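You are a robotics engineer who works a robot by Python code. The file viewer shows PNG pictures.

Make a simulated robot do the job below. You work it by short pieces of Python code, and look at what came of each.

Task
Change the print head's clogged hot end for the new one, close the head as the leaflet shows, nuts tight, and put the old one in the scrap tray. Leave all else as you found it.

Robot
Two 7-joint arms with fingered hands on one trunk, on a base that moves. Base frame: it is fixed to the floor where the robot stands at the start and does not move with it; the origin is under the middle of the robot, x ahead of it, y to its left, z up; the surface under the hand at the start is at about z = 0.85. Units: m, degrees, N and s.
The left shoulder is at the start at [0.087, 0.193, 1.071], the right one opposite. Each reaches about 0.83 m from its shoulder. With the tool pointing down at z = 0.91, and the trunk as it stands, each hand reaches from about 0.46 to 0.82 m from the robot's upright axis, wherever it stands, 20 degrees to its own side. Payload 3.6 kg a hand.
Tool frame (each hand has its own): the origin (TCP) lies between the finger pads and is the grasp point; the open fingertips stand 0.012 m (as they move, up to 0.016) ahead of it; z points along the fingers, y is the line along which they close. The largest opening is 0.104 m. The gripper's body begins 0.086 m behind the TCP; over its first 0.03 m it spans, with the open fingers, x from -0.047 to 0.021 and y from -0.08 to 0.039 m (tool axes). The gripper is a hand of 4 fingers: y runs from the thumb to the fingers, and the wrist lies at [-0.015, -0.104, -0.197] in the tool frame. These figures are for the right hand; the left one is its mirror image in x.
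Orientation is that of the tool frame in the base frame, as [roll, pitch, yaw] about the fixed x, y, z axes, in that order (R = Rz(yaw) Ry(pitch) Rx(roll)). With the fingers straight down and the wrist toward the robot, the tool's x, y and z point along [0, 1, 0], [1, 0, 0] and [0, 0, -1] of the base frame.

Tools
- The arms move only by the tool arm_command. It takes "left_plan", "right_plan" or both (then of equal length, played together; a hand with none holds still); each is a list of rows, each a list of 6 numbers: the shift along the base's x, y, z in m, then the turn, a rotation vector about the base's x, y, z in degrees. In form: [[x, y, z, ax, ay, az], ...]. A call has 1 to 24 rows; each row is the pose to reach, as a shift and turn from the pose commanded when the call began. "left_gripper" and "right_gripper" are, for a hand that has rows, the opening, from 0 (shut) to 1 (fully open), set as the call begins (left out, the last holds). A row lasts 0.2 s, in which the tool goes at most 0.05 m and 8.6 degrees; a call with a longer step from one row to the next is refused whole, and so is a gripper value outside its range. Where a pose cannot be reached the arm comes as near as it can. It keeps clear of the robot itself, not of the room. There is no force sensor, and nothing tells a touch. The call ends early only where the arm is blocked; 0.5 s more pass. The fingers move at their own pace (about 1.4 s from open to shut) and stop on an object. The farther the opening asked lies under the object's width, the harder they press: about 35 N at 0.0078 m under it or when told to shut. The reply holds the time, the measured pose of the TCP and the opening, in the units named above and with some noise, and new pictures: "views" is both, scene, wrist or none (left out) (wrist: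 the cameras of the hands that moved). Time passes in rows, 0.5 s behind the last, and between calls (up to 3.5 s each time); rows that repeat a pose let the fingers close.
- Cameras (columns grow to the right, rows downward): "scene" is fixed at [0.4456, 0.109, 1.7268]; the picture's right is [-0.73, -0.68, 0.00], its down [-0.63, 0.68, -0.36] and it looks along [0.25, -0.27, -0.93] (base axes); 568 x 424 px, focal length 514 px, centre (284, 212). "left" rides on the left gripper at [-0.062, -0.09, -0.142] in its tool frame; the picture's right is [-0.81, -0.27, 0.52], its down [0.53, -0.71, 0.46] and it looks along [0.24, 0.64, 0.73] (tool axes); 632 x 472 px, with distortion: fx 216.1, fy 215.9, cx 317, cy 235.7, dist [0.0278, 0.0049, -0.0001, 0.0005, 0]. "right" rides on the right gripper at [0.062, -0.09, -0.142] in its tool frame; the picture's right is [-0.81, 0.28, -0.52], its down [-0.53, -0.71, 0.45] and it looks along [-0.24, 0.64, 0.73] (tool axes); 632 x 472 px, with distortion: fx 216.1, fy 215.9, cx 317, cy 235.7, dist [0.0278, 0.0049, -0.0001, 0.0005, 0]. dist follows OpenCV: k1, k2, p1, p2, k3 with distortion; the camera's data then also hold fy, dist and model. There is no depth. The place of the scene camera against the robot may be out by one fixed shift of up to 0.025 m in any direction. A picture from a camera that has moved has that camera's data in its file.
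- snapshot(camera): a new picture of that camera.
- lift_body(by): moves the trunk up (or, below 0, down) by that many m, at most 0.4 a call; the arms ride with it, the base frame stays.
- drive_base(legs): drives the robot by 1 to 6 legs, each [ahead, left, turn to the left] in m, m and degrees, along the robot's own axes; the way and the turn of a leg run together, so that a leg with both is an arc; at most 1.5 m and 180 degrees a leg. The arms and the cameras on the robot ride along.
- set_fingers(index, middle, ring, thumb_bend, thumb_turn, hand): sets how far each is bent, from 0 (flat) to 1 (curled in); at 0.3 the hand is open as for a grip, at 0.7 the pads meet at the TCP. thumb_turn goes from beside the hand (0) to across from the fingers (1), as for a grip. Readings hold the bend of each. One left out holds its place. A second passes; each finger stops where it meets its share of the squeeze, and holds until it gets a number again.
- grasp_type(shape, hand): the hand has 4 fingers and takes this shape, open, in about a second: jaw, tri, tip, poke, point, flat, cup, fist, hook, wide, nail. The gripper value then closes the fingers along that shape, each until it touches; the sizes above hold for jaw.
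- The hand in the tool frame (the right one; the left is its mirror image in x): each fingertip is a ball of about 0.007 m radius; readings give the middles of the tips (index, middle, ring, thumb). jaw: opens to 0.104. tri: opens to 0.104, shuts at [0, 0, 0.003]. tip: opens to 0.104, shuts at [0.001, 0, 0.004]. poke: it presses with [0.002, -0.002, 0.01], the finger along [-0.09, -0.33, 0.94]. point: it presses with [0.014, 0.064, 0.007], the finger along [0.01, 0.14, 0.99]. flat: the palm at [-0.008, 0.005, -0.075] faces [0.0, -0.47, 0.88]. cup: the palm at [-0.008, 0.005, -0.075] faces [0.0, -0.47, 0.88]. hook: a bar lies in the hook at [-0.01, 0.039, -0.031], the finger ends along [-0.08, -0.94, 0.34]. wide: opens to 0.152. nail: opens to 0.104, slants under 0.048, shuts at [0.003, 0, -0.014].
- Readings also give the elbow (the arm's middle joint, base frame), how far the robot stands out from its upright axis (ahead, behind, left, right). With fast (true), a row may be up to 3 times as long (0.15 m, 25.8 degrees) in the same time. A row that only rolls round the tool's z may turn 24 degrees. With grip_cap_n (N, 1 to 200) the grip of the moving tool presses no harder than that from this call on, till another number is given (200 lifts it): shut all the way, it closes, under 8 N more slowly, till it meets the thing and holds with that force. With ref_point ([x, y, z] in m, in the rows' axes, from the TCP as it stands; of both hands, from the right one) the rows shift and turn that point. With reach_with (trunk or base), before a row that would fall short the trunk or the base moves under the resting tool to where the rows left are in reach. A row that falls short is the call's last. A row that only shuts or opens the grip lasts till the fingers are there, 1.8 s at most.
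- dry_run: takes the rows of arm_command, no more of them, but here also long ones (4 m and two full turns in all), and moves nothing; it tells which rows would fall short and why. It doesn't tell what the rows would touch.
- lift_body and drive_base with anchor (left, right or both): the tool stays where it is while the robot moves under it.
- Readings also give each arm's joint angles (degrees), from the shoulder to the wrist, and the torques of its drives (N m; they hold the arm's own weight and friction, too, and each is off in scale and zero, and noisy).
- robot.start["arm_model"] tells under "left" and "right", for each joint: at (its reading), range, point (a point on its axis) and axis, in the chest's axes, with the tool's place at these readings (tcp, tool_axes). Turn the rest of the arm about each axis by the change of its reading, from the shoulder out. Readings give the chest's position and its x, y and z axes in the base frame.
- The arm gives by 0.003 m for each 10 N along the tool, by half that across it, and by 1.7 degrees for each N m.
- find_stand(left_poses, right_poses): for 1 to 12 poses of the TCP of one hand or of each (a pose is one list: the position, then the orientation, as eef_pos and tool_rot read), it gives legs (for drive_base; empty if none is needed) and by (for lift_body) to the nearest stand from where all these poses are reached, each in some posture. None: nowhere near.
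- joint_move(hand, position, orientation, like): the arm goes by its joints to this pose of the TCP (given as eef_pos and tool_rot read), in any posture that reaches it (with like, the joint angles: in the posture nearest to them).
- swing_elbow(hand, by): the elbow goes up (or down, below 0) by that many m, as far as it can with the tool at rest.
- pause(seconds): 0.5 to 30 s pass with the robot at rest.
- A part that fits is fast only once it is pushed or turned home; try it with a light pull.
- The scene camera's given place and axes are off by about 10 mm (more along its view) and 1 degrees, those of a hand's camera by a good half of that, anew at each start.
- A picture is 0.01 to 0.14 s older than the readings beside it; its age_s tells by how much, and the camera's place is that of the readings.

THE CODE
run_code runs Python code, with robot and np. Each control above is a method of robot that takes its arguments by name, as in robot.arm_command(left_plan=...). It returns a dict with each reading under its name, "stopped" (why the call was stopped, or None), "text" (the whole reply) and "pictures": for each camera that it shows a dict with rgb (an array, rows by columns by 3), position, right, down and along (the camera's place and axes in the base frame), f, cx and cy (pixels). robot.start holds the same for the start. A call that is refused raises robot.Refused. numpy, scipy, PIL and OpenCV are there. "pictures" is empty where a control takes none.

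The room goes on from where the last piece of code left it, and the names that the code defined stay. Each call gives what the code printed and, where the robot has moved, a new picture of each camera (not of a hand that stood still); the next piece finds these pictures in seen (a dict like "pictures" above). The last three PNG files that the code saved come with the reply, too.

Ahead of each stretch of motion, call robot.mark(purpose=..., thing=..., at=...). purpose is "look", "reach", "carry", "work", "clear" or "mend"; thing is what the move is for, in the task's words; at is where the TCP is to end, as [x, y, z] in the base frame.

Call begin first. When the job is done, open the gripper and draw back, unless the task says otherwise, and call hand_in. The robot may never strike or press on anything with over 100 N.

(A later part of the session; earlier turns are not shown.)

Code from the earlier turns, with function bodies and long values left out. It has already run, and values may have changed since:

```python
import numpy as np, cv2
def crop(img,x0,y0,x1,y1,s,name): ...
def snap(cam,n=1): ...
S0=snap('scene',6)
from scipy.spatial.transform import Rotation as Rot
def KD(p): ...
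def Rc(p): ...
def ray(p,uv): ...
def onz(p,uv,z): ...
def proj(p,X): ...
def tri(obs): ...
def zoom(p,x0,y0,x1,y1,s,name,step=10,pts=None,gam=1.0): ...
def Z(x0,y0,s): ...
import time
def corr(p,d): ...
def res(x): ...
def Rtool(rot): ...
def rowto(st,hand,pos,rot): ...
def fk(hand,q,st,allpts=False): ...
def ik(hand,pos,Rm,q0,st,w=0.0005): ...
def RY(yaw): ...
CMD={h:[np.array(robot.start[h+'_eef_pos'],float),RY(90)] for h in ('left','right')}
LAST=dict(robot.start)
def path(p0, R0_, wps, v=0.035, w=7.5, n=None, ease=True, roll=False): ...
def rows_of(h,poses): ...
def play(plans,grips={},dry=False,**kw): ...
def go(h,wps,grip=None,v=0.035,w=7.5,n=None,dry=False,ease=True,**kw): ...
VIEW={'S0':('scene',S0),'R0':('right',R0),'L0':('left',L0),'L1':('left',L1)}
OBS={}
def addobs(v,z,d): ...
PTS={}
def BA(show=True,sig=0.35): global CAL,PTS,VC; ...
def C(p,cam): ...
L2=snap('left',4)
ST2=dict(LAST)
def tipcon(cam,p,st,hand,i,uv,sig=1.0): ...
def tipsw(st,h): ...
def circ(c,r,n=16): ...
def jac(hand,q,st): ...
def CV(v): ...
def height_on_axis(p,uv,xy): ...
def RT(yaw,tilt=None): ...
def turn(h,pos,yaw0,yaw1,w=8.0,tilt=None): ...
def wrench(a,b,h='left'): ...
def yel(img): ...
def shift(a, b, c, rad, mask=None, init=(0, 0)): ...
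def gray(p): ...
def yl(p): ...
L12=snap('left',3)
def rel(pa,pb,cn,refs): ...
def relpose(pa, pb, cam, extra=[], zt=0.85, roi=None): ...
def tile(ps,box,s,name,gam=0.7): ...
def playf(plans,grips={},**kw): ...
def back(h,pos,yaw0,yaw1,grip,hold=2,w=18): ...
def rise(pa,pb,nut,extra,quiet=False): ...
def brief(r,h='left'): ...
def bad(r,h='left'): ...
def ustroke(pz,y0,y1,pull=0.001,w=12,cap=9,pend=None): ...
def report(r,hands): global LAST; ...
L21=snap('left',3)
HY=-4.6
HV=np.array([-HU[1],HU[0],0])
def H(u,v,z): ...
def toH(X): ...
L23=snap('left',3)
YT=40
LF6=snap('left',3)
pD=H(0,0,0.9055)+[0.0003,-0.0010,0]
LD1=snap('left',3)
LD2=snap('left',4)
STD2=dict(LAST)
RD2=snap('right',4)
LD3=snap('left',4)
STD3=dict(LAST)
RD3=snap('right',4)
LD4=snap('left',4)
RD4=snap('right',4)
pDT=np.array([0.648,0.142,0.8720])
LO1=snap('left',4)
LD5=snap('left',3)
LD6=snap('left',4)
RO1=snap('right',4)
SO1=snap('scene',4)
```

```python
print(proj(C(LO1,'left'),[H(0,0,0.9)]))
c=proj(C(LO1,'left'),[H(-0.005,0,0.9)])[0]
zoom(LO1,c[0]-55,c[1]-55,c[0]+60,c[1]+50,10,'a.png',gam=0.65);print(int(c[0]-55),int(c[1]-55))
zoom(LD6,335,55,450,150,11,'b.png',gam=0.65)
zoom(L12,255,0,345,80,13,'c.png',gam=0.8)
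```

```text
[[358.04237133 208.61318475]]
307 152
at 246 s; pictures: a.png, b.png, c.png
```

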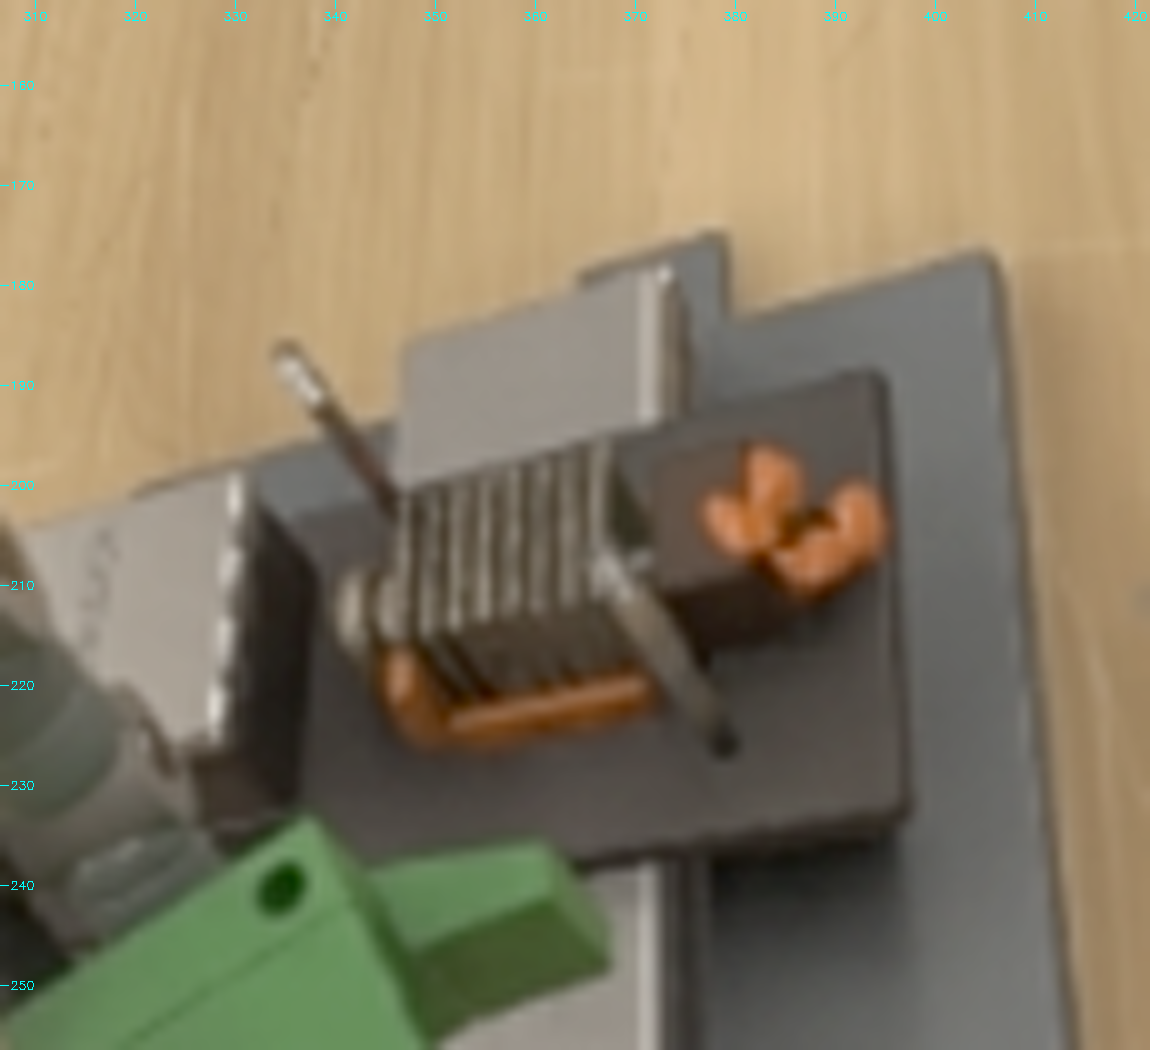

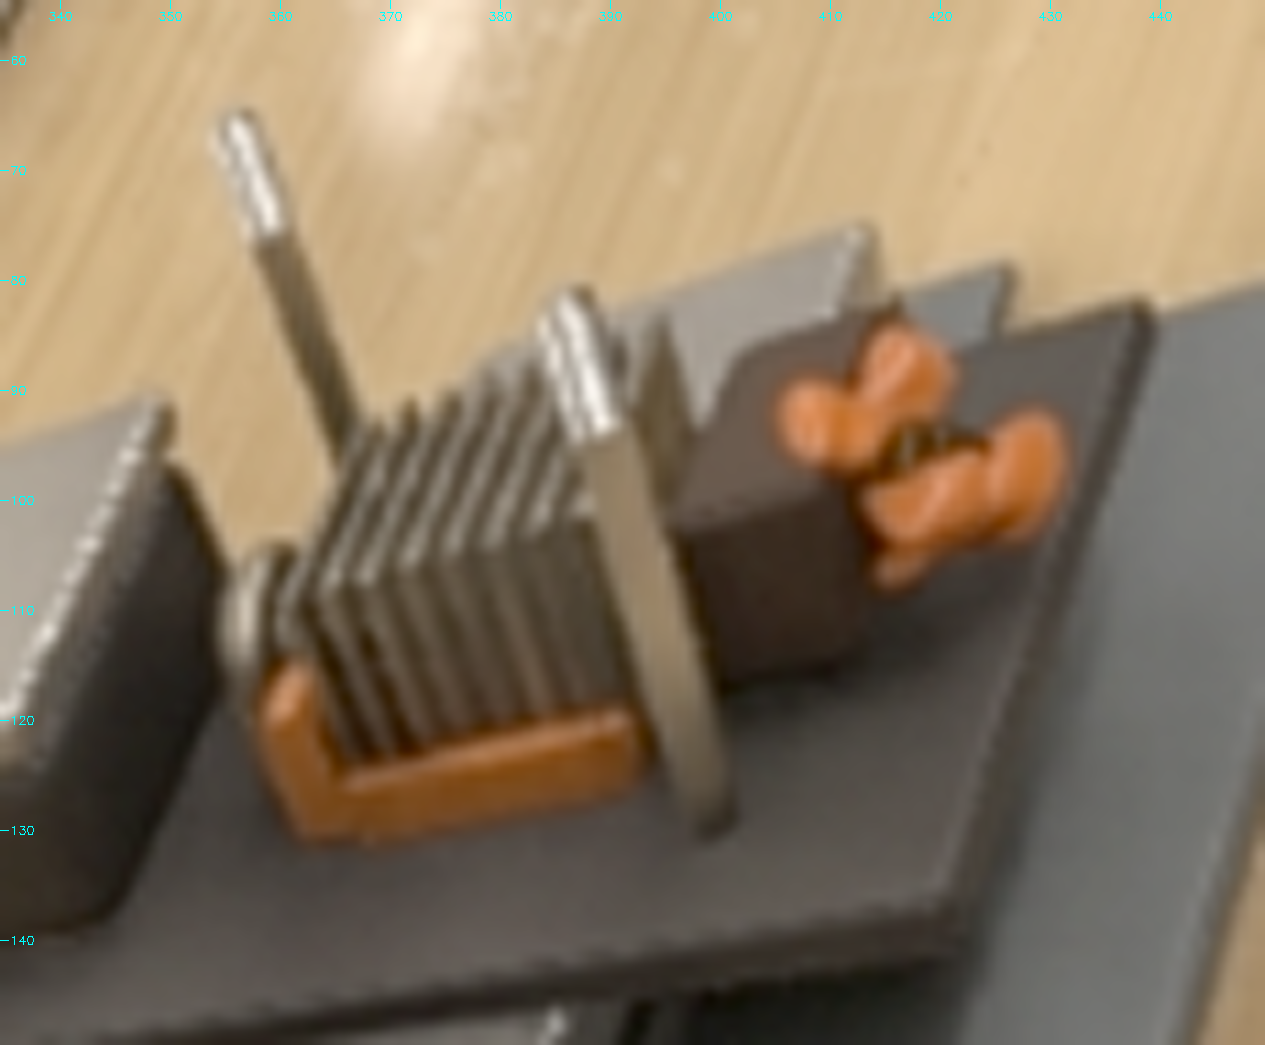

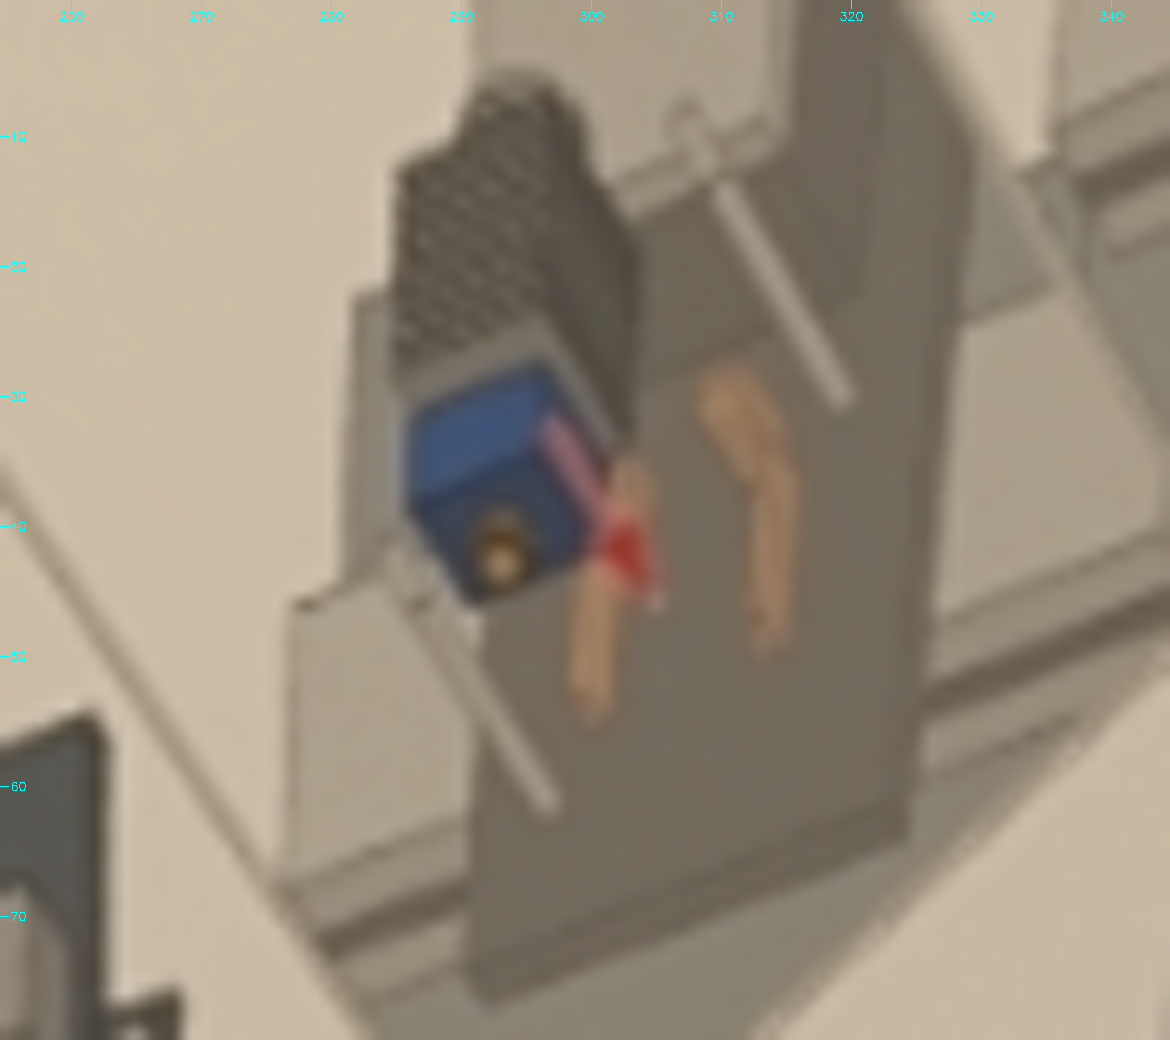

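```python
VIEW['RO1']=('right',RO1);VIEW['LO1']=('left',LO1);VIEW['LD6']=('left',LD6)
addobs('RO1',Z(85,150,10),dict(hs_nl=(510,480),hs_nr=(668,565),hs_fl=(677,380),hs_fr=(810,460),stA=(378,370),stB=(908,393),sbA=(414,552),postR=(822,488),plate_fl=(729,122),ext_fl=(940,140),ext_fr=(1157,303),car_nl=(202,592),car_nr=(650,850),blkR_nr=(1017,866),blkR_fr=(1183,714),screwL=(155,326),screwR=(1142,948),ext_nl=(737,260),ext_nr=(982,424)))
addobs('S0',Z(205,220,11),dict(hs_nl=(657,702),hs_nr=(765,612),hs_fl=(547,570),hs_fr=(657,483),stA=(633,746),stB=(664,357),postL=(524,555),postR=(634,468),ext_nl=(393,500),ext_nr=(606,315)))
addobs('LO1',Z(307,152,10),dict(hs_nr=(612,438),hs_fl=(412,632),hs_fr=(402,495),stA=(606,570),stB=(286,352),sbA=(723,743),railL=(648,683),postL=(399,665),plate_nr=(988,250),car_nr=(877,370),car_nl=(903,805),blkR_nr=(667,268),blkR_fr=(405,345),ext_nr=(243,475),ext_nl=(220,748),railLf=(452,718)))
addobs('LD6',Z(335,55,11),dict(hs_fl=(318,588),hs_fr=(368,425),hs_nr=(662,318),stA=(565,300),stB=(235,118),sbA=(710,822),railL=(628,714),postL=(290,678),car_nr=(1143,303),car_nl=(945,898),ext_nr=(162,398),blkR_nr=(862,226),railLf=(340,778)))
del OBS[('L17','studA')]
EXTRA=[tipcon('left',L2,ST2,'left',0,np.array([325.6,247.1]),1.5),tipcon('left',L2,ST2,'left',1,np.array([311.2,257.4]),1.5),lambda D,P:(np.mean([P[k][2] for k in('grey1','grey2','blue')])-0.8505)/0.0006]
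t=time.time();BA(show=['nutA','nutB','hub','grey1']);print(time.time()-t)
HC=(PTS['nutA']+PTS['nutB'])/2*[1,1,0];print(HC)
for k in PTS: print(k,toH(PTS[k]))
```

```text
[[-17.8   -0.52  30.19  -0.21  -0.12  -0.65]
 [  0.34   0.98  -7.33  -0.2    0.08   0.29]
 [ -8.24   1.46  -1.53   0.06  -0.22   0.22]] cost 148.2 n 489
sd [[3.2, 3.31, 2.46, 0.23, 0.22, 0.18], [1.25, 1.41, 1.4, 0.18, 0.18, 0.16], [0.58, 0.55, 0.74, 0.1, 0.1, 0.11]]
S0 rms 0.32 [-0.01 -0.    0.01 -0.   -0.   -0.  ] [('hs_fr', [-0.6, -0.8]), ('hs_nr', [0.2, -1.0]), ('postL', [1.1, 0.1])]
R0 rms 0.21 [-0.08 -0.19 -0.18  0.04 -0.07  0.04] []
L0 rms 0.24 [ 0.03 -0.04  0.08  0.   -0.01  0.  ] []
L1 rms 0.24 [ 0.02  0.21 -0.19 -0.01  0.03 -0.01] []
L2 rms 0.38 [-0.09 -0.52  0.27  0.05 -0.06 -0.06] [('blkL_nl', [0.0, -1.0]), ('fan_nr', [0.9, -0.7])]
L3 rms 0.28 [-0.17  0.25  0.12 -0.06 -0.03  0.02] []
L6 rms 0.23 [ 0.15  0.03  0.05 -0.    0.03  0.03] []
L17 rms 0.22 [-0.34 -0.26 -0.14  0.04 -0.02 -0.01] []
RO1 rms 0.39 [ 0.08  0.2   0.14 -0.04  0.07 -0.03] [('hs_fl', [-0.6, 1.2]), ('hs_fr', [-0.3, 1.1])]
LO1 rms 0.54 [ 0.07  0.18 -0.01 -0.05  0.02  0.  ] [('blkR_nr', [-1.3, 0.1]), ('hs_nr', [-0.7, 0.8]), ('stA', [-0.4, -2.2])]
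LD6 rms 0.31 [ 0.14  0.15 -0.2   0.01  0.03  0.01] [('hs_fl', [-1.1, 0.1])]
grey1 [ 0.5533 -0.0168  0.8499] [0.3 0.3 0.8]
hub [ 0.6282 -0.0141  0.9223] [0.3 0.3 0.8]
nutA [0.6103 0.0076 0.9352] [0.3 0.3 0.9]
nutB [ 0.6468 -0.0356  0.935 ] [0.4 0.4 0.8]
8.89977765083313
[ 0.62851385 -0.01401795  0.        ]
blkL_nl [ -9.4  64.  877. ]
blkR_fr [ 29.2 -64.3 876.9]
blkR_nr [ -9.1 -64.6 876.8]
car_nl [-39.6  31.  882.9]
car_nr [-39.4 -31.1 882.6]
ext_fl [ 74.3  19.8 909. ]
ext_fr [ 74.6 -20.4 908.1]
hole_fl [ 19.9  19.9 922.5]
hole_nr [-20.4 -20.1 922.5]
hub [-3.000e-01 -1.000e-01  9.223e+02]
nutA [-19.9  20.1 935.2]
nutB [ 19.9 -20.1 935. ]
plate_fl [ 88.9  68.9 857. ]
plate_fr [ 88.8 -69.8 856.7]
plate_nl [-49.6  69.3 856.6]
plate_nr [-49.7 -69.3 856.6]
redspot [ -32.  -325.5  850.4]
screwL [4.000e-01 8.190e+01 8.564e+02]
screwR [-5.000e-01 -8.230e+01  8.565e+02]
blue [ 23.8 140.6 850.1]
fan_fl [ 24.5  24.5 921.7]
fan_nr [-25.  -24.6 922.4]
grey1 [-74.8  -8.8 849.9]
grey2 [-62.6 -11.4 850.7]
ext_nl [ 35.3  20.7 906.3]
ext_nr [ 34.9 -20.1 908.1]
hs_fl [ 10.9   9.5 905.9]
hs_fr [ 12.3 -10.3 906.1]
hs_nl [-13.6  11.  905.3]
hs_nr [-13.1 -10.4 906.2]
postL [ 15.9   9.1 898.5]
postR [ 15.9 -10.  898.1]
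railL [-13.   13.6 891. ]
railLf [ 12.3  13.  890.8]
sbA [-20.1  20.3 884.9]
stA [-20.5  20.2 926.7]
stB [ 19.1 -19.5 927.2]
at 246 s; pictures: none, as the robot has not moved
```

```python
tgt=H(0,0,0.905);stn=LAST
for yaw in (175.4,-4.6):
    for pitch in (0,15,30,45):
        Rm=(Rot.from_rotvec(-HV*np.radians(pitch))*RY(yaw)).as_matrix()
        best=None
        for q0 in ([113,18,-63,88,-136,94,-123],[110,23,-57,83,-115,79,-168],[100,40,-20,70,-90,60,-170],[131,-8,-92,41,-114,115,-59]):
            q,e=ik('right',tgt,Rm,q0,stn)
            if q[5]>0 and (best is None or e<best[1]): best=(q,e)
        print(yaw,pitch,np.round(Rm[:,2],2),None if best is None else (np.round(best[0]),round(best[1],1)))
q,e=ik('right',tgt,RY(175.4).as_matrix(),[112,16,-51,60,86,-86,-41],stn);print(np.round(q),e)
r=play({'right':[(H(0,-0.05,0.98),RY(130)),(H(0,0,0.95),RY(175.4))]},dry=True)
# tray rim
for nm,obs in dict(fr=[(C(S0,'scene'),Z(360,40,5)(472,88)),(CV('L1'),Z(370,0,7)(556,186))],nr=[(C(S0,'scene'),Z(360,40,5)(678,256)),(CV('L1'),Z(370,0,7)(995,15))],fl=[(C(S0,'scene'),Z(360,40,5)(214,297)),(CV('L1'),Z(370,0,7)(355,522))],nl=[(CV('R0'),Z(280,270,7)(513,548)),(CV('L1'),Z(370,0,7)(775,425))]).items():
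    print(nm,tri(obs))
```

```text
175.4 0 [ 0.  0. -1.] (array([ 155.,   16., -146.,   97.,  -90.,    1., -172.]), np.float64(83.0))
175.4 15 [ 0.26 -0.02 -0.97] None
175.4 30 [ 0.5  -0.04 -0.87] None
175.4 45 [ 0.7  -0.06 -0.71] (array([ 150.,   23., -137.,  102., -164.,   15., -132.]), np.float64(0.0))
-4.6 0 [-0. -0. -1.] (array([ 123.,  -23., -100.,   11., -110.,  109.,  -57.]), np.float64(5.8))
-4.6 15 [ 0.26 -0.02 -0.97] (array([ 122.,   -7.,  -93.,   49., -119.,  113.,  -30.]), np.float64(0.0))
-4.6 30 [ 0.5  -0.04 -0.87] (array([ 120.,   -2.,  -94.,   66., -128.,  113.,  -14.]), np.float64(0.0))
-4.6 45 [ 0.7  -0.06 -0.71] (array([ 117.,    0.,  -97.,   76., -139.,  115.,   -1.]), np.float64(0.0))
[106.  13. -53.  55.  86. -83. -52.] 0.0002225475619880672
right hand would fall short: row 2 (row 2: joint 7 at its end (1 is at the shoulder); short by 0.055 m and 43.0 degrees; another posture of the arm reaches the last pose; with reach_with the robot looks for a place from which the rows are in reach)
fr (array([ 0.66774057, -0.57993625,  0.87541165]), [array([-0.3, -0.1]), array([ 0.3, -0.2])])
nr (array([ 0.56457368, -0.57112839,  0.87614626]), [array([-0.1, -0.1]), array([ 0.2, -0.1])])
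fl (array([ 0.67862863, -0.43382816,  0.87970038]), [array([0.2, 0. ]), array([-0.1,  0.1])])
nl (array([ 0.57644841, -0.42759863,  0.8770953 ]), [array([-0.4,  1.1]), array([-1.3, -0. ])])
at 246 s; pictures: scene
```

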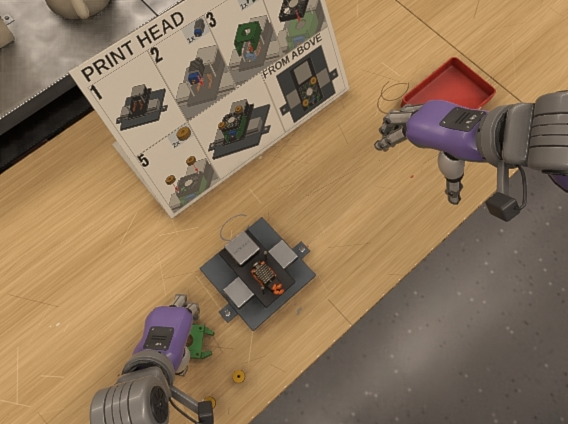

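```python
zoom(L23,190,330,255,385,18,'a.png',gam=0.75)
zoom(LF6,330,390,430,472,12,'b.png',gam=0.75)
zoom(L21,175,328,240,383,18,'c.png',gam=0.75)
Pl=CV('LD6');z6=Z(335,55,11)
for z in (0.901,0.903,0.905): print(z,[toH(onz(Pl,z6(*u),z)).tolist() for u in ((685,535),(838,495),(740,355))],[toH(onz(CV('LO1'),Z(307,152,10)(*u),z)).tolist() for u in ((650,455),(668,597))],[toH(onz(CV('RO1'),Z(85,150,10)(*u),z)).tolist() for u in ((622,598),(495,525))])
q0=np.array(LAST['right_joint angles']);q1,e=ik('right',np.array([0.61,-0.10,1.03]),RY(160).as_matrix(),[112,16,-51,60,86,-86,-41],LAST);print(np.round(q1),e)
for f in np.linspace(0,1,9):
    P_,T_=fk('right',q0+f*(q1-q0),LAST);print(np.round(P_,2),np.round(T_[:,2],2),np.round(P_+T_@[0.062,-0.09,-0.142],2))
```

```text
0.901 [[-18.7, 8.6, 901.0], [-29.8, 8.9, 901.0], [-17.5, -11.2, 901.0]] [[-16.7, -11.7, 901.0], [-18.8, 9.3, 901.0]] [[-17.7, -8.3, 901.0], [-18.5, 9.1, 901.0]]
0.903 [[-20.0, 11.5, 903.0], [-30.9, 11.9, 903.0], [-18.8, -7.8, 903.0]] [[-17.4, -10.1, 903.0], [-19.5, 10.8, 903.0]] [[-18.6, -9.2, 903.0], [-19.4, 8.1, 903.0]]
0.905 [[-21.3, 14.5, 905.0], [-32.1, 14.9, 905.0], [-20.1, -4.5, 905.0]] [[-18.1, -8.4, 905.0], [-20.1, 12.3, 905.0]] [[-19.5, -10.1, 905.0], [-20.3, 7.1, 905.0]]
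[114.  27. -47.  71.  88. -91. -30.] 0.00030508973667046175
[ 0.54 -0.23  1.09] [ 0.  0. -1.] [ 0.45 -0.16  1.23]
[ 0.53 -0.09  1.13] [-0.16  0.59 -0.79] [ 0.45 -0.14  1.29]
[ 0.5  -0.02  1.25] [-0.38  0.91 -0.17] [ 0.48 -0.17  1.34]
[ 0.53 -0.03  1.37] [-0.33  0.74  0.58] [ 0.53 -0.21  1.36]
[ 0.62 -0.11  1.43] [0.12 0.23 0.96] [ 0.6  -0.25  1.32]
[ 0.73 -0.18  1.37] [ 0.69 -0.23  0.69] [ 0.63 -0.25  1.24]
[ 0.78 -0.19  1.23] [ 0.93 -0.36 -0.05] [ 0.61 -0.22  1.17]
[ 0.73 -0.15  1.09] [ 0.64 -0.18 -0.74] [ 0.56 -0.18  1.15]
[ 0.61 -0.1   1.03] [ 0. -0. -1.] [ 0.52 -0.16  1.17]
at 246 s; pictures: a.png, b.png, c.png
```

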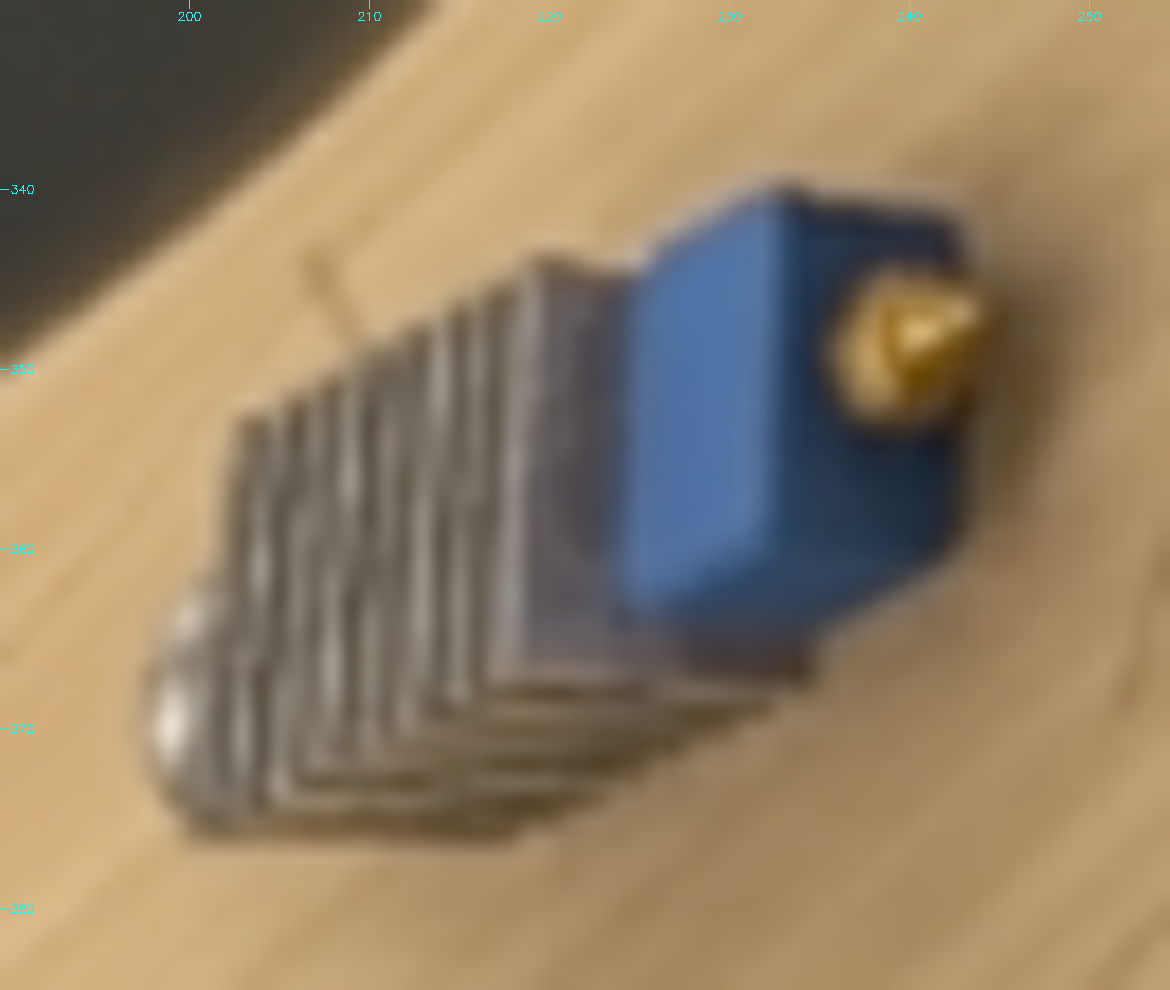

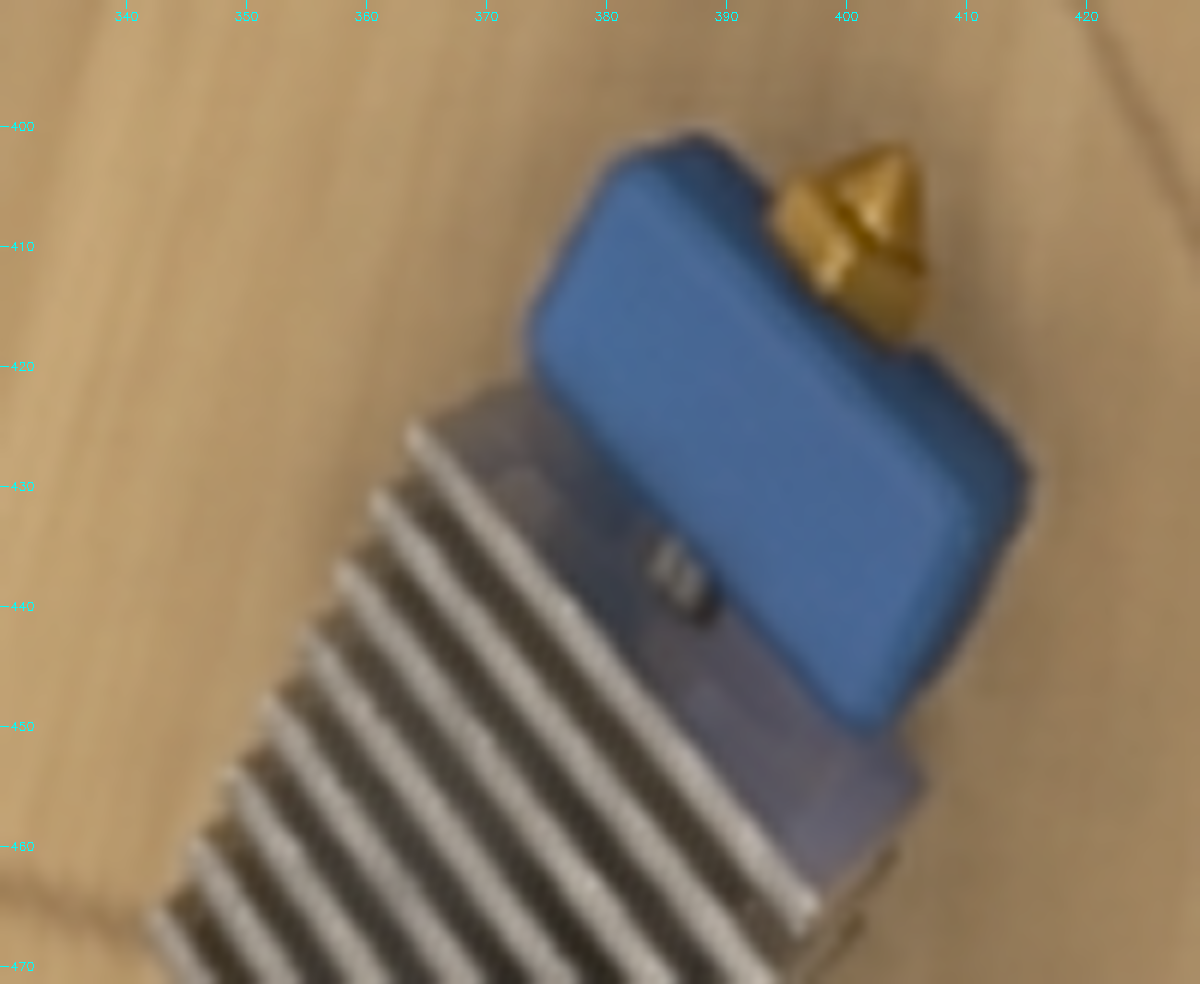

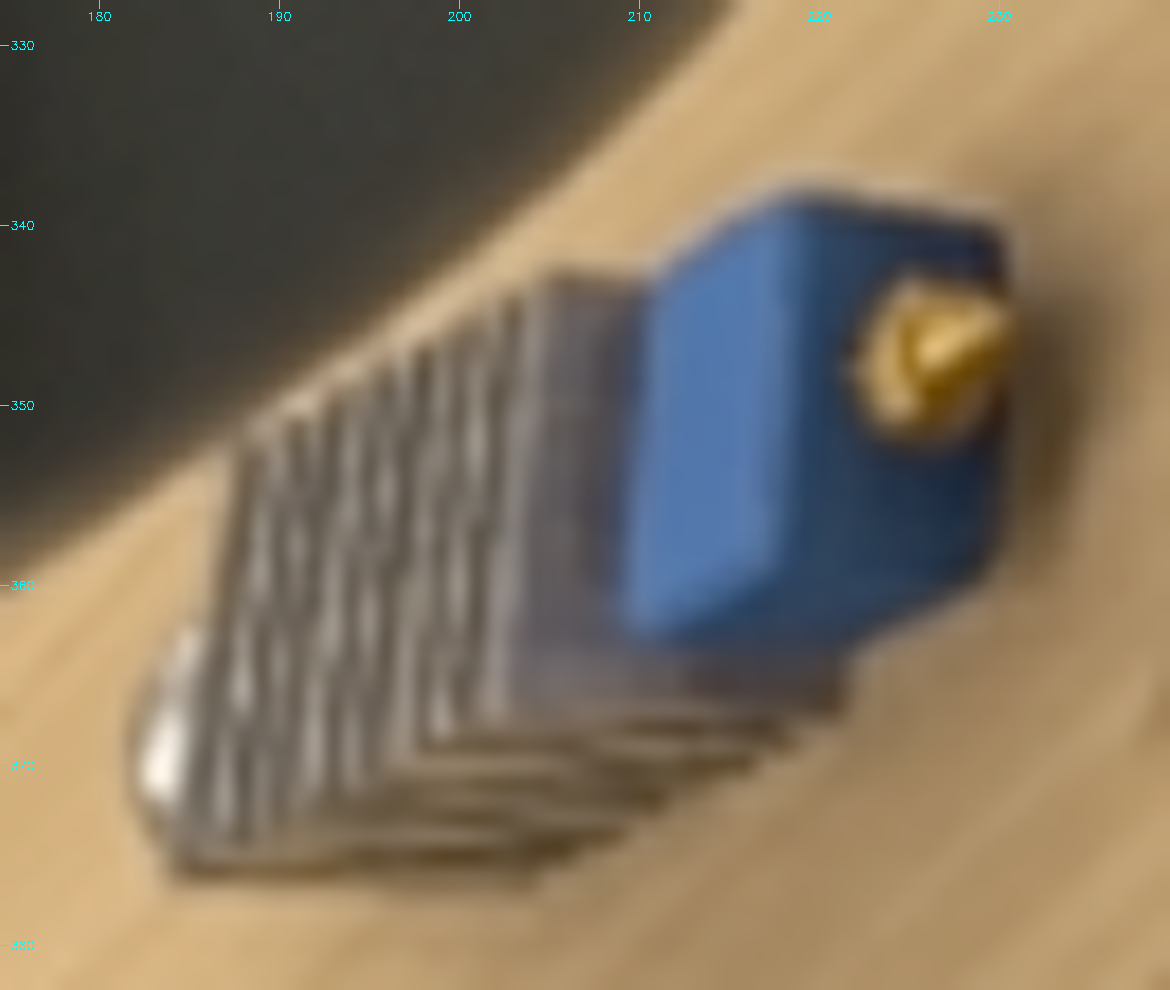

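```python
z23=Z(190,330,18);zf6=Z(330,390,12);z21=Z(175,328,18);c23,cf6,c21=C(L23,'left'),C(LF6,'left'),C(L21,'left')
N={}
for k,(a,b,c) in dict(nr=((535,262),(415,430),(535,278)),nl=((503,675),(812,910),(495,712)),tip=((985,308),(897,145),(1010,322)),bnr=((780,195),(635,165),(790,200)),bnl=((770,555),(965,515),(772,562)),bfl=((628,605),(862,722),(635,632))).items():
    X,e=tri([(c23,z23(*a)),(cf6,zf6(*b)),(c21,z21(*c))]);N[k]=X;print(k,np.round(X,4),e)
zt=0.8725
fr=onz(c23,z23(238,420),zt);fl=onz(c21,z21(180,878),zt);print(fr,fl,np.linalg.norm(N['nr']-N['nl']),np.linalg.norm(N['bnr']-N['bnl']))
d=N['nl']-N['nr'];print('yaw from front edge',np.degrees(np.arctan2(d[1],d[0]))-90)
e1=onz(cf6,zf6(415,430),zt);e2=onz(cf6,zf6(155,915),zt);print('yaw from side',np.degrees(np.arctan2(*(e2-e1)[1::-1])),np.linalg.norm(e2-e1),e1,e2)
```

```text
nr [0.6066 0.3233 0.8728] [array([ 0.5, -0.6]), array([0.3, 0.9]), array([-0.4,  0.2])]
nl [0.5862 0.3303 0.8728] [array([ 0.9, -0.7]), array([0.2, 0.8]), array([-0.8,  0.4])]
tip [0.5888 0.3039 0.8615] [array([ 0.6, -0.7]), array([0.4, 0.9]), array([-0.5,  0.2])]
bnr [0.5993 0.3088 0.8695] [array([ 0.4, -0.6]), array([0.1, 0.4]), array([-0.4,  0.5])]
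bnl [0.5824 0.3152 0.8688] [array([ 0.7, -1.4]), array([0.6, 1.3]), array([-0.6,  0.8])]
bfl [0.5858 0.3241 0.8697] [array([ 1. , -0.8]), array([0.2, 0.6]), array([-0.9,  0.5])]
[0.61581001 0.34803631 0.8725    ] [0.5945108  0.35225133 0.8725    ] 0.02155917740701931 0.018093461293220803
yaw from front edge 71.09630544281956
yaw from side 70.47011042222779 0.024661227496185482 [0.60699352 0.32312703 0.8725    ] [0.61523774 0.34636943 0.8725    ]
at 246 s; pictures: none, as the robot has not moved
```

```python
NY=70.7;NU=np.array([np.cos(np.radians(NY)),np.sin(np.radians(NY)),0]);NC=(N['nr']+N['nl'])/2+NU*0.0129;print(NC)
robot.mark(purpose='clear',thing='duct',at=[float(pDT[0]),float(pDT[1]),0.915])
r=go('left',[(pDT+[0,0,0.045],RY(YT))],v=0.018)
LD7=snap('left',3);STD7=dict(LAST)
robot.mark(purpose='reach',thing='new hot end',at=[float(NC[0]),float(NC[1]),0.872])
r=go('left',[([0.63,0.22,0.93],RY(52)),([NC[0],NC[1],0.915],RY(NY))],grip=0.36,v=0.035)
LN0=snap('left',4);STN0=dict(LAST)
zoom(LN0,295,235,395,335,10,'a.png',gam=0.75,pts=proj(C(LN0,'left'),[N['nr'],N['nl'],N['tip'],NC]))
def RP(yaw,pitch): return Rot.from_rotvec(-HV*np.radians(pitch))*RY(yaw)
for pitch in (5,10,15,25):
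    play({'right':[(H(-0.02,-0.10,1.03),RP(50,pitch)),(H(0,0,0.96),RP(HY,pitch)),(H(0,0,0.905),RP(HY,pitch))]},dry=True)
```

```text
[0.60069994 0.33900228 0.87277123]
left t 247.6 pos [0.6473, 0.1427, 0.9165] rot [-180.0, 0.1, 40.1] err [-0.7  0.7 -0.5] [-0.1  0.1  0.1] w 0.0653
left t 249.4 pos [0.6007, 0.3386, 0.9142] rot [179.7, 0.1, 70.7] err [ 0.  -0.4 -0.8] [-0.2 -0.3  0. ] w 0.0389
every row is in reach
every row is in reach
every row is in reach
every row is in reach
at 249 s; pictures: scene, left, a.png
```

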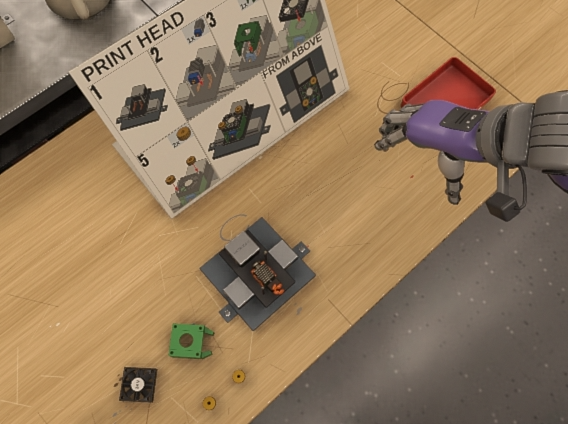

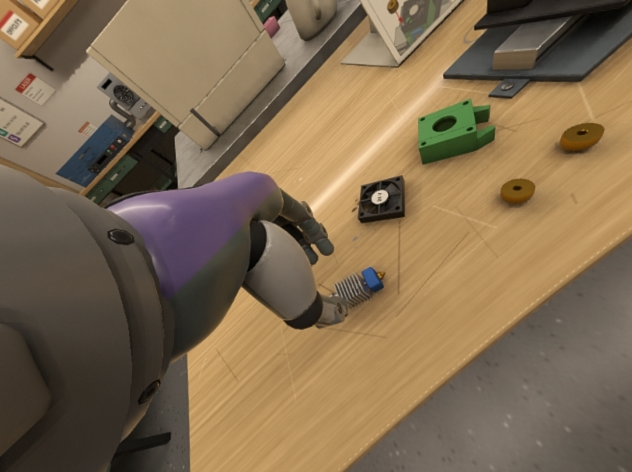

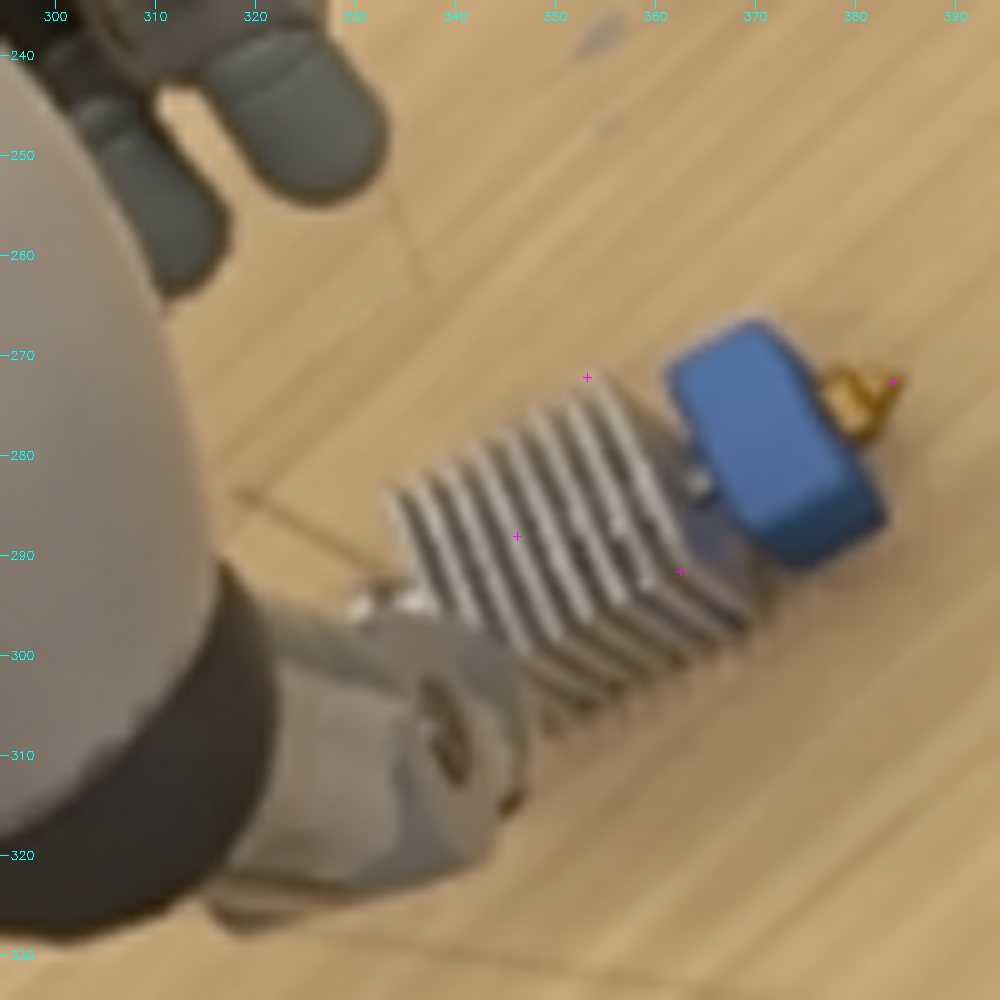

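```python
VERB=True
robot.mark(purpose='reach',thing='old hot end',at=[float(a) for a in H(-0.0015,0,0.904)])
r=robot.grasp_type(shape='tri',hand='right');report(r,['right'])
r=go('right',[(H(-0.035,-0.085,1.015),RP(42,5))],grip=0.34,v=0.035,w=8.2)
RH0=snap('right',4);STR0=dict(LAST)
r=go('right',[(H(-0.008,-0.012,0.972),RP(3,8)),(H(-0.002,0,0.955),RP(HY,8))],v=0.03,w=8.2)
RH1=snap('right',4);STR1=dict(LAST)
ks=['hs_nl','hs_nr','hs_fl','hs_fr','stA','stB','car_nl','car_nr','plate_nl','plate_nr','plate_fl','plate_fr','ext_nl','ext_nr','ext_fl','ext_fr','screwL','screwR','blkL_nl','blkR_nr','blkR_fr']
c=proj(C(RH0,'right'),[H(0,0,0.89)])[0];print(int(c[0]-75),int(c[1]-70))
zoom(RH0,c[0]-75,c[1]-70,c[0]+75,c[1]+70,8,'a.png',gam=0.7,pts=proj(C(RH0,'right'),[PTS[k] for k in ks]))
zoom(RH1,195,215,365,395,6,'b.png',gam=0.7,pts=proj(C(RH1,'right'),np.r_[[PTS[k] for k in ks],tipsw(LAST,'right')]))
```

```text
right t 250.3 pos [0.5432, -0.2249, 1.0898] rot [179.9, 0.0, 90.0] err [ 0.6 -0.2  1. ] [-0.  -0.1  0. ] w 0.1022
   tips [[8.9, 57.4, 2.5], [-9.3, 59.3, 4.0], [-25.1, -7.7, -50.8], [-0.3, -58.9, 2.1]] tq [13.6, 0.64, 5.76, 0.48, -0.28, -0.57, -0.14] q [115.5, 48.4, -44.0, 107.1, -114.3, 106.6, -136.4]
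right t 252.2 pos [0.5868, -0.0949, 1.0146] rot [176.4, -3.2, 41.9] err [-0.   1.  -0.4] [-0.1  0.2 -0.2] w 0.0364
   tips [[8.4, 25.4, 4.1], [-10.3, 24.5, 4.0], [-24.6, -7.3, -55.4], [0.1, -25.3, 3.0]] tq [16.22, 0.85, 6.71, -0.34, -0.62, -0.01, -0.23] q [129.2, 22.4, -80.2, 93.8, -123.3, 116.4, -71.9]
right t 254.0 pos [0.6253, -0.0118, 0.9557] rot [179.9, -8.1, -4.8] err [-1.2  2.1  0.7] [-0.1 -0.1 -0.2] w 0.0364
   tips [[8.4, 25.4, 4.1], [-10.3, 24.5, 4.0], [-24.6, -7.3, -55.4], [0.1, -25.3, 3.0]] tq [17.4, 1.67, 3.13, -0.87, -0.49, 0.18, -0.14] q [129.7, -12.0, -95.6, 36.1, -110.4, 115.7, -42.0]
110 239
at 254 s; pictures: scene, right, a.png, b.png
```

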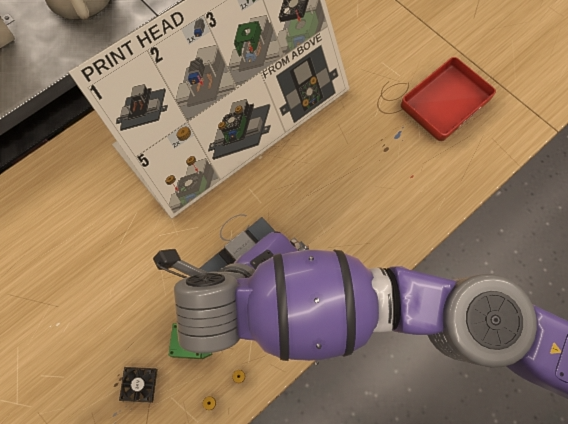

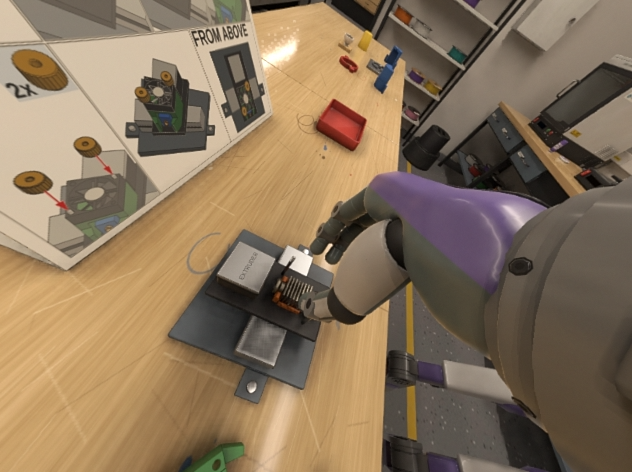

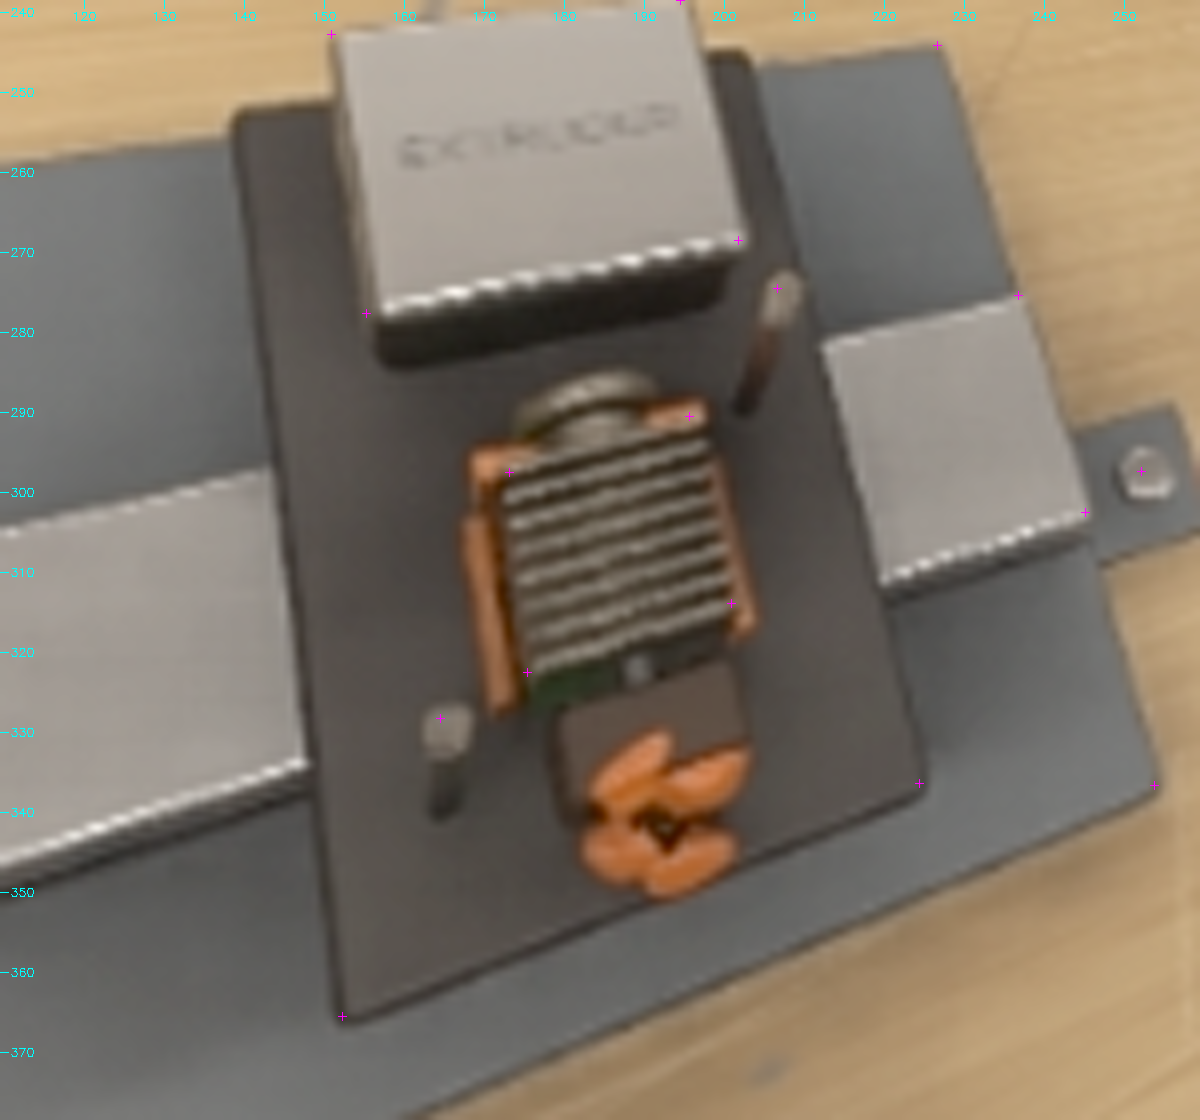

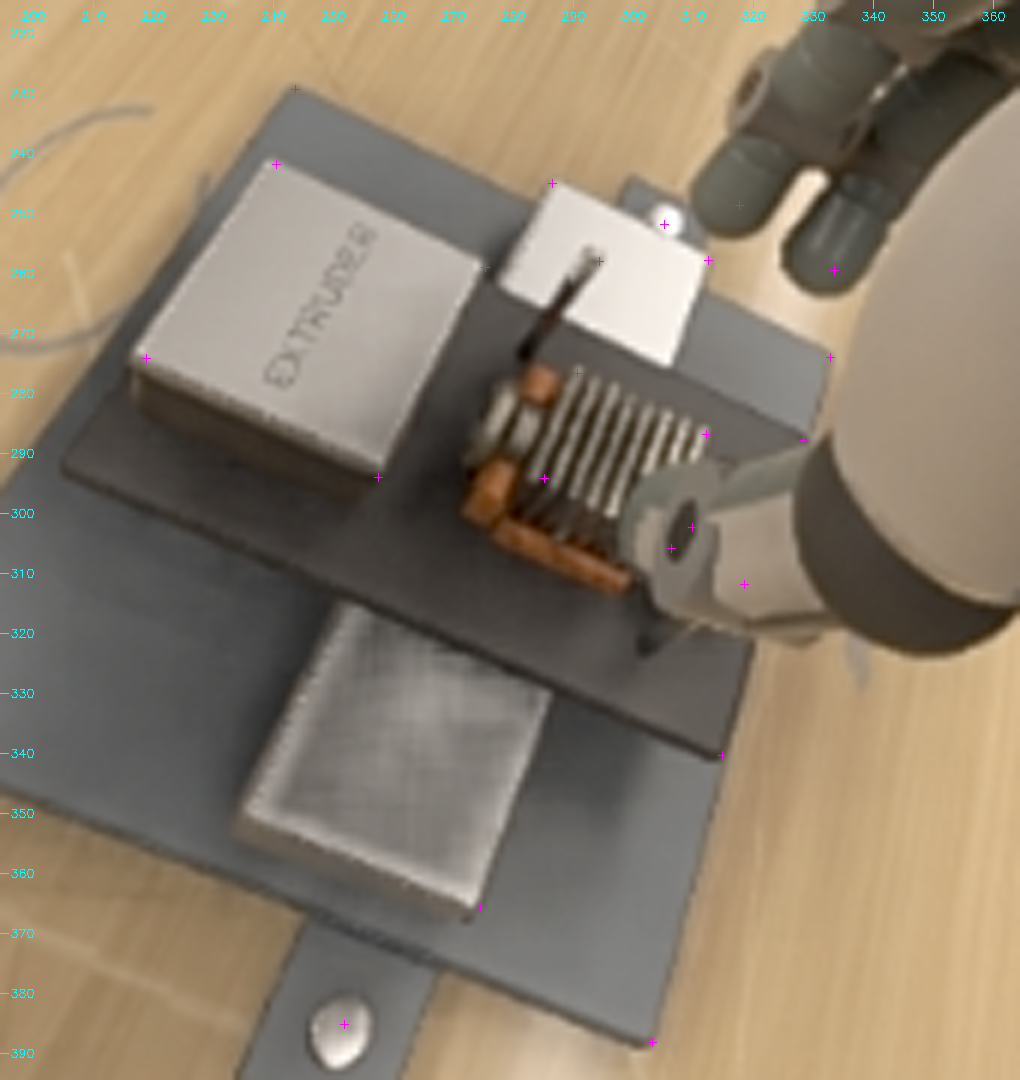

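```python
pO=H(-0.002,0,0.9042)+[0.0008,-0.0012,0]
r=go('right',[(pO+[0,0,0.02],RP(HY,8)),(pO,RP(HY,8))],v=0.014)
RH2=snap('right',4);STR2=dict(LAST)
print([toH(x).tolist() for x in tipsw(LAST,'right')])
e=np.array(LAST['right_eef_pos'])-H(-0.002,0,0.9045)
if np.linalg.norm(e)<0.003:
    r=play({'right':[tuple(CMD['right'])]*5},{'right':0.12},grip_cap_n=10)
RH3=snap('right',4);STR3=dict(LAST)
print([toH(x).tolist() for x in tipsw(LAST,'right')])
tile([RH2,RH3],(255,220,345,325),8,'a.png')
```

```text
right t 255.4 pos [0.6275, -0.0144, 0.9042] rot [179.9, -8.2, -4.7] err [0.2 0.7 0. ] [-0.1 -0.2 -0.1] w 0.0364
   tips [[8.4, 25.4, 4.1], [-10.3, 24.5, 4.0], [-24.6, -7.3, -55.4], [0.1, -25.3, 3.0]] tq [17.29, -0.18, 3.1, -0.55, -0.48, 0.17, -0.2] q [124.7, -11.3, -97.5, 37.7, -111.6, 111.9, -39.0]
[[7.9, -25.9, 901.4], [-10.7, -25.0, 898.8], [-33.2, 7.0, 955.5], [-0.4, 24.8, 901.2]]
right t 257.4 pos [0.6275, -0.0143, 0.9037] rot [179.7, -8.1, -4.6] err [ 0.2  0.8 -0.5] [-0.3 -0.1 -0. ] w 0.0208
   tips [[8.4, 15.9, 3.5], [-9.2, 16.2, 2.9], [-25.4, -5.8, -63.7], [-0.3, -16.3, 2.6]] tq [18.04, 0.62, 3.63, -0.77, -0.42, 0.28, -0.19] q [124.6, -11.3, -97.5, 37.7, -111.6, 111.9, -39.0]
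[[7.8, -16.3, 901.5], [-9.7, -16.6, 899.6], [-35.1, 5.8, 963.2], [-0.9, 15.9, 901.0]]
at 257 s; pictures: scene, right, a.png
```

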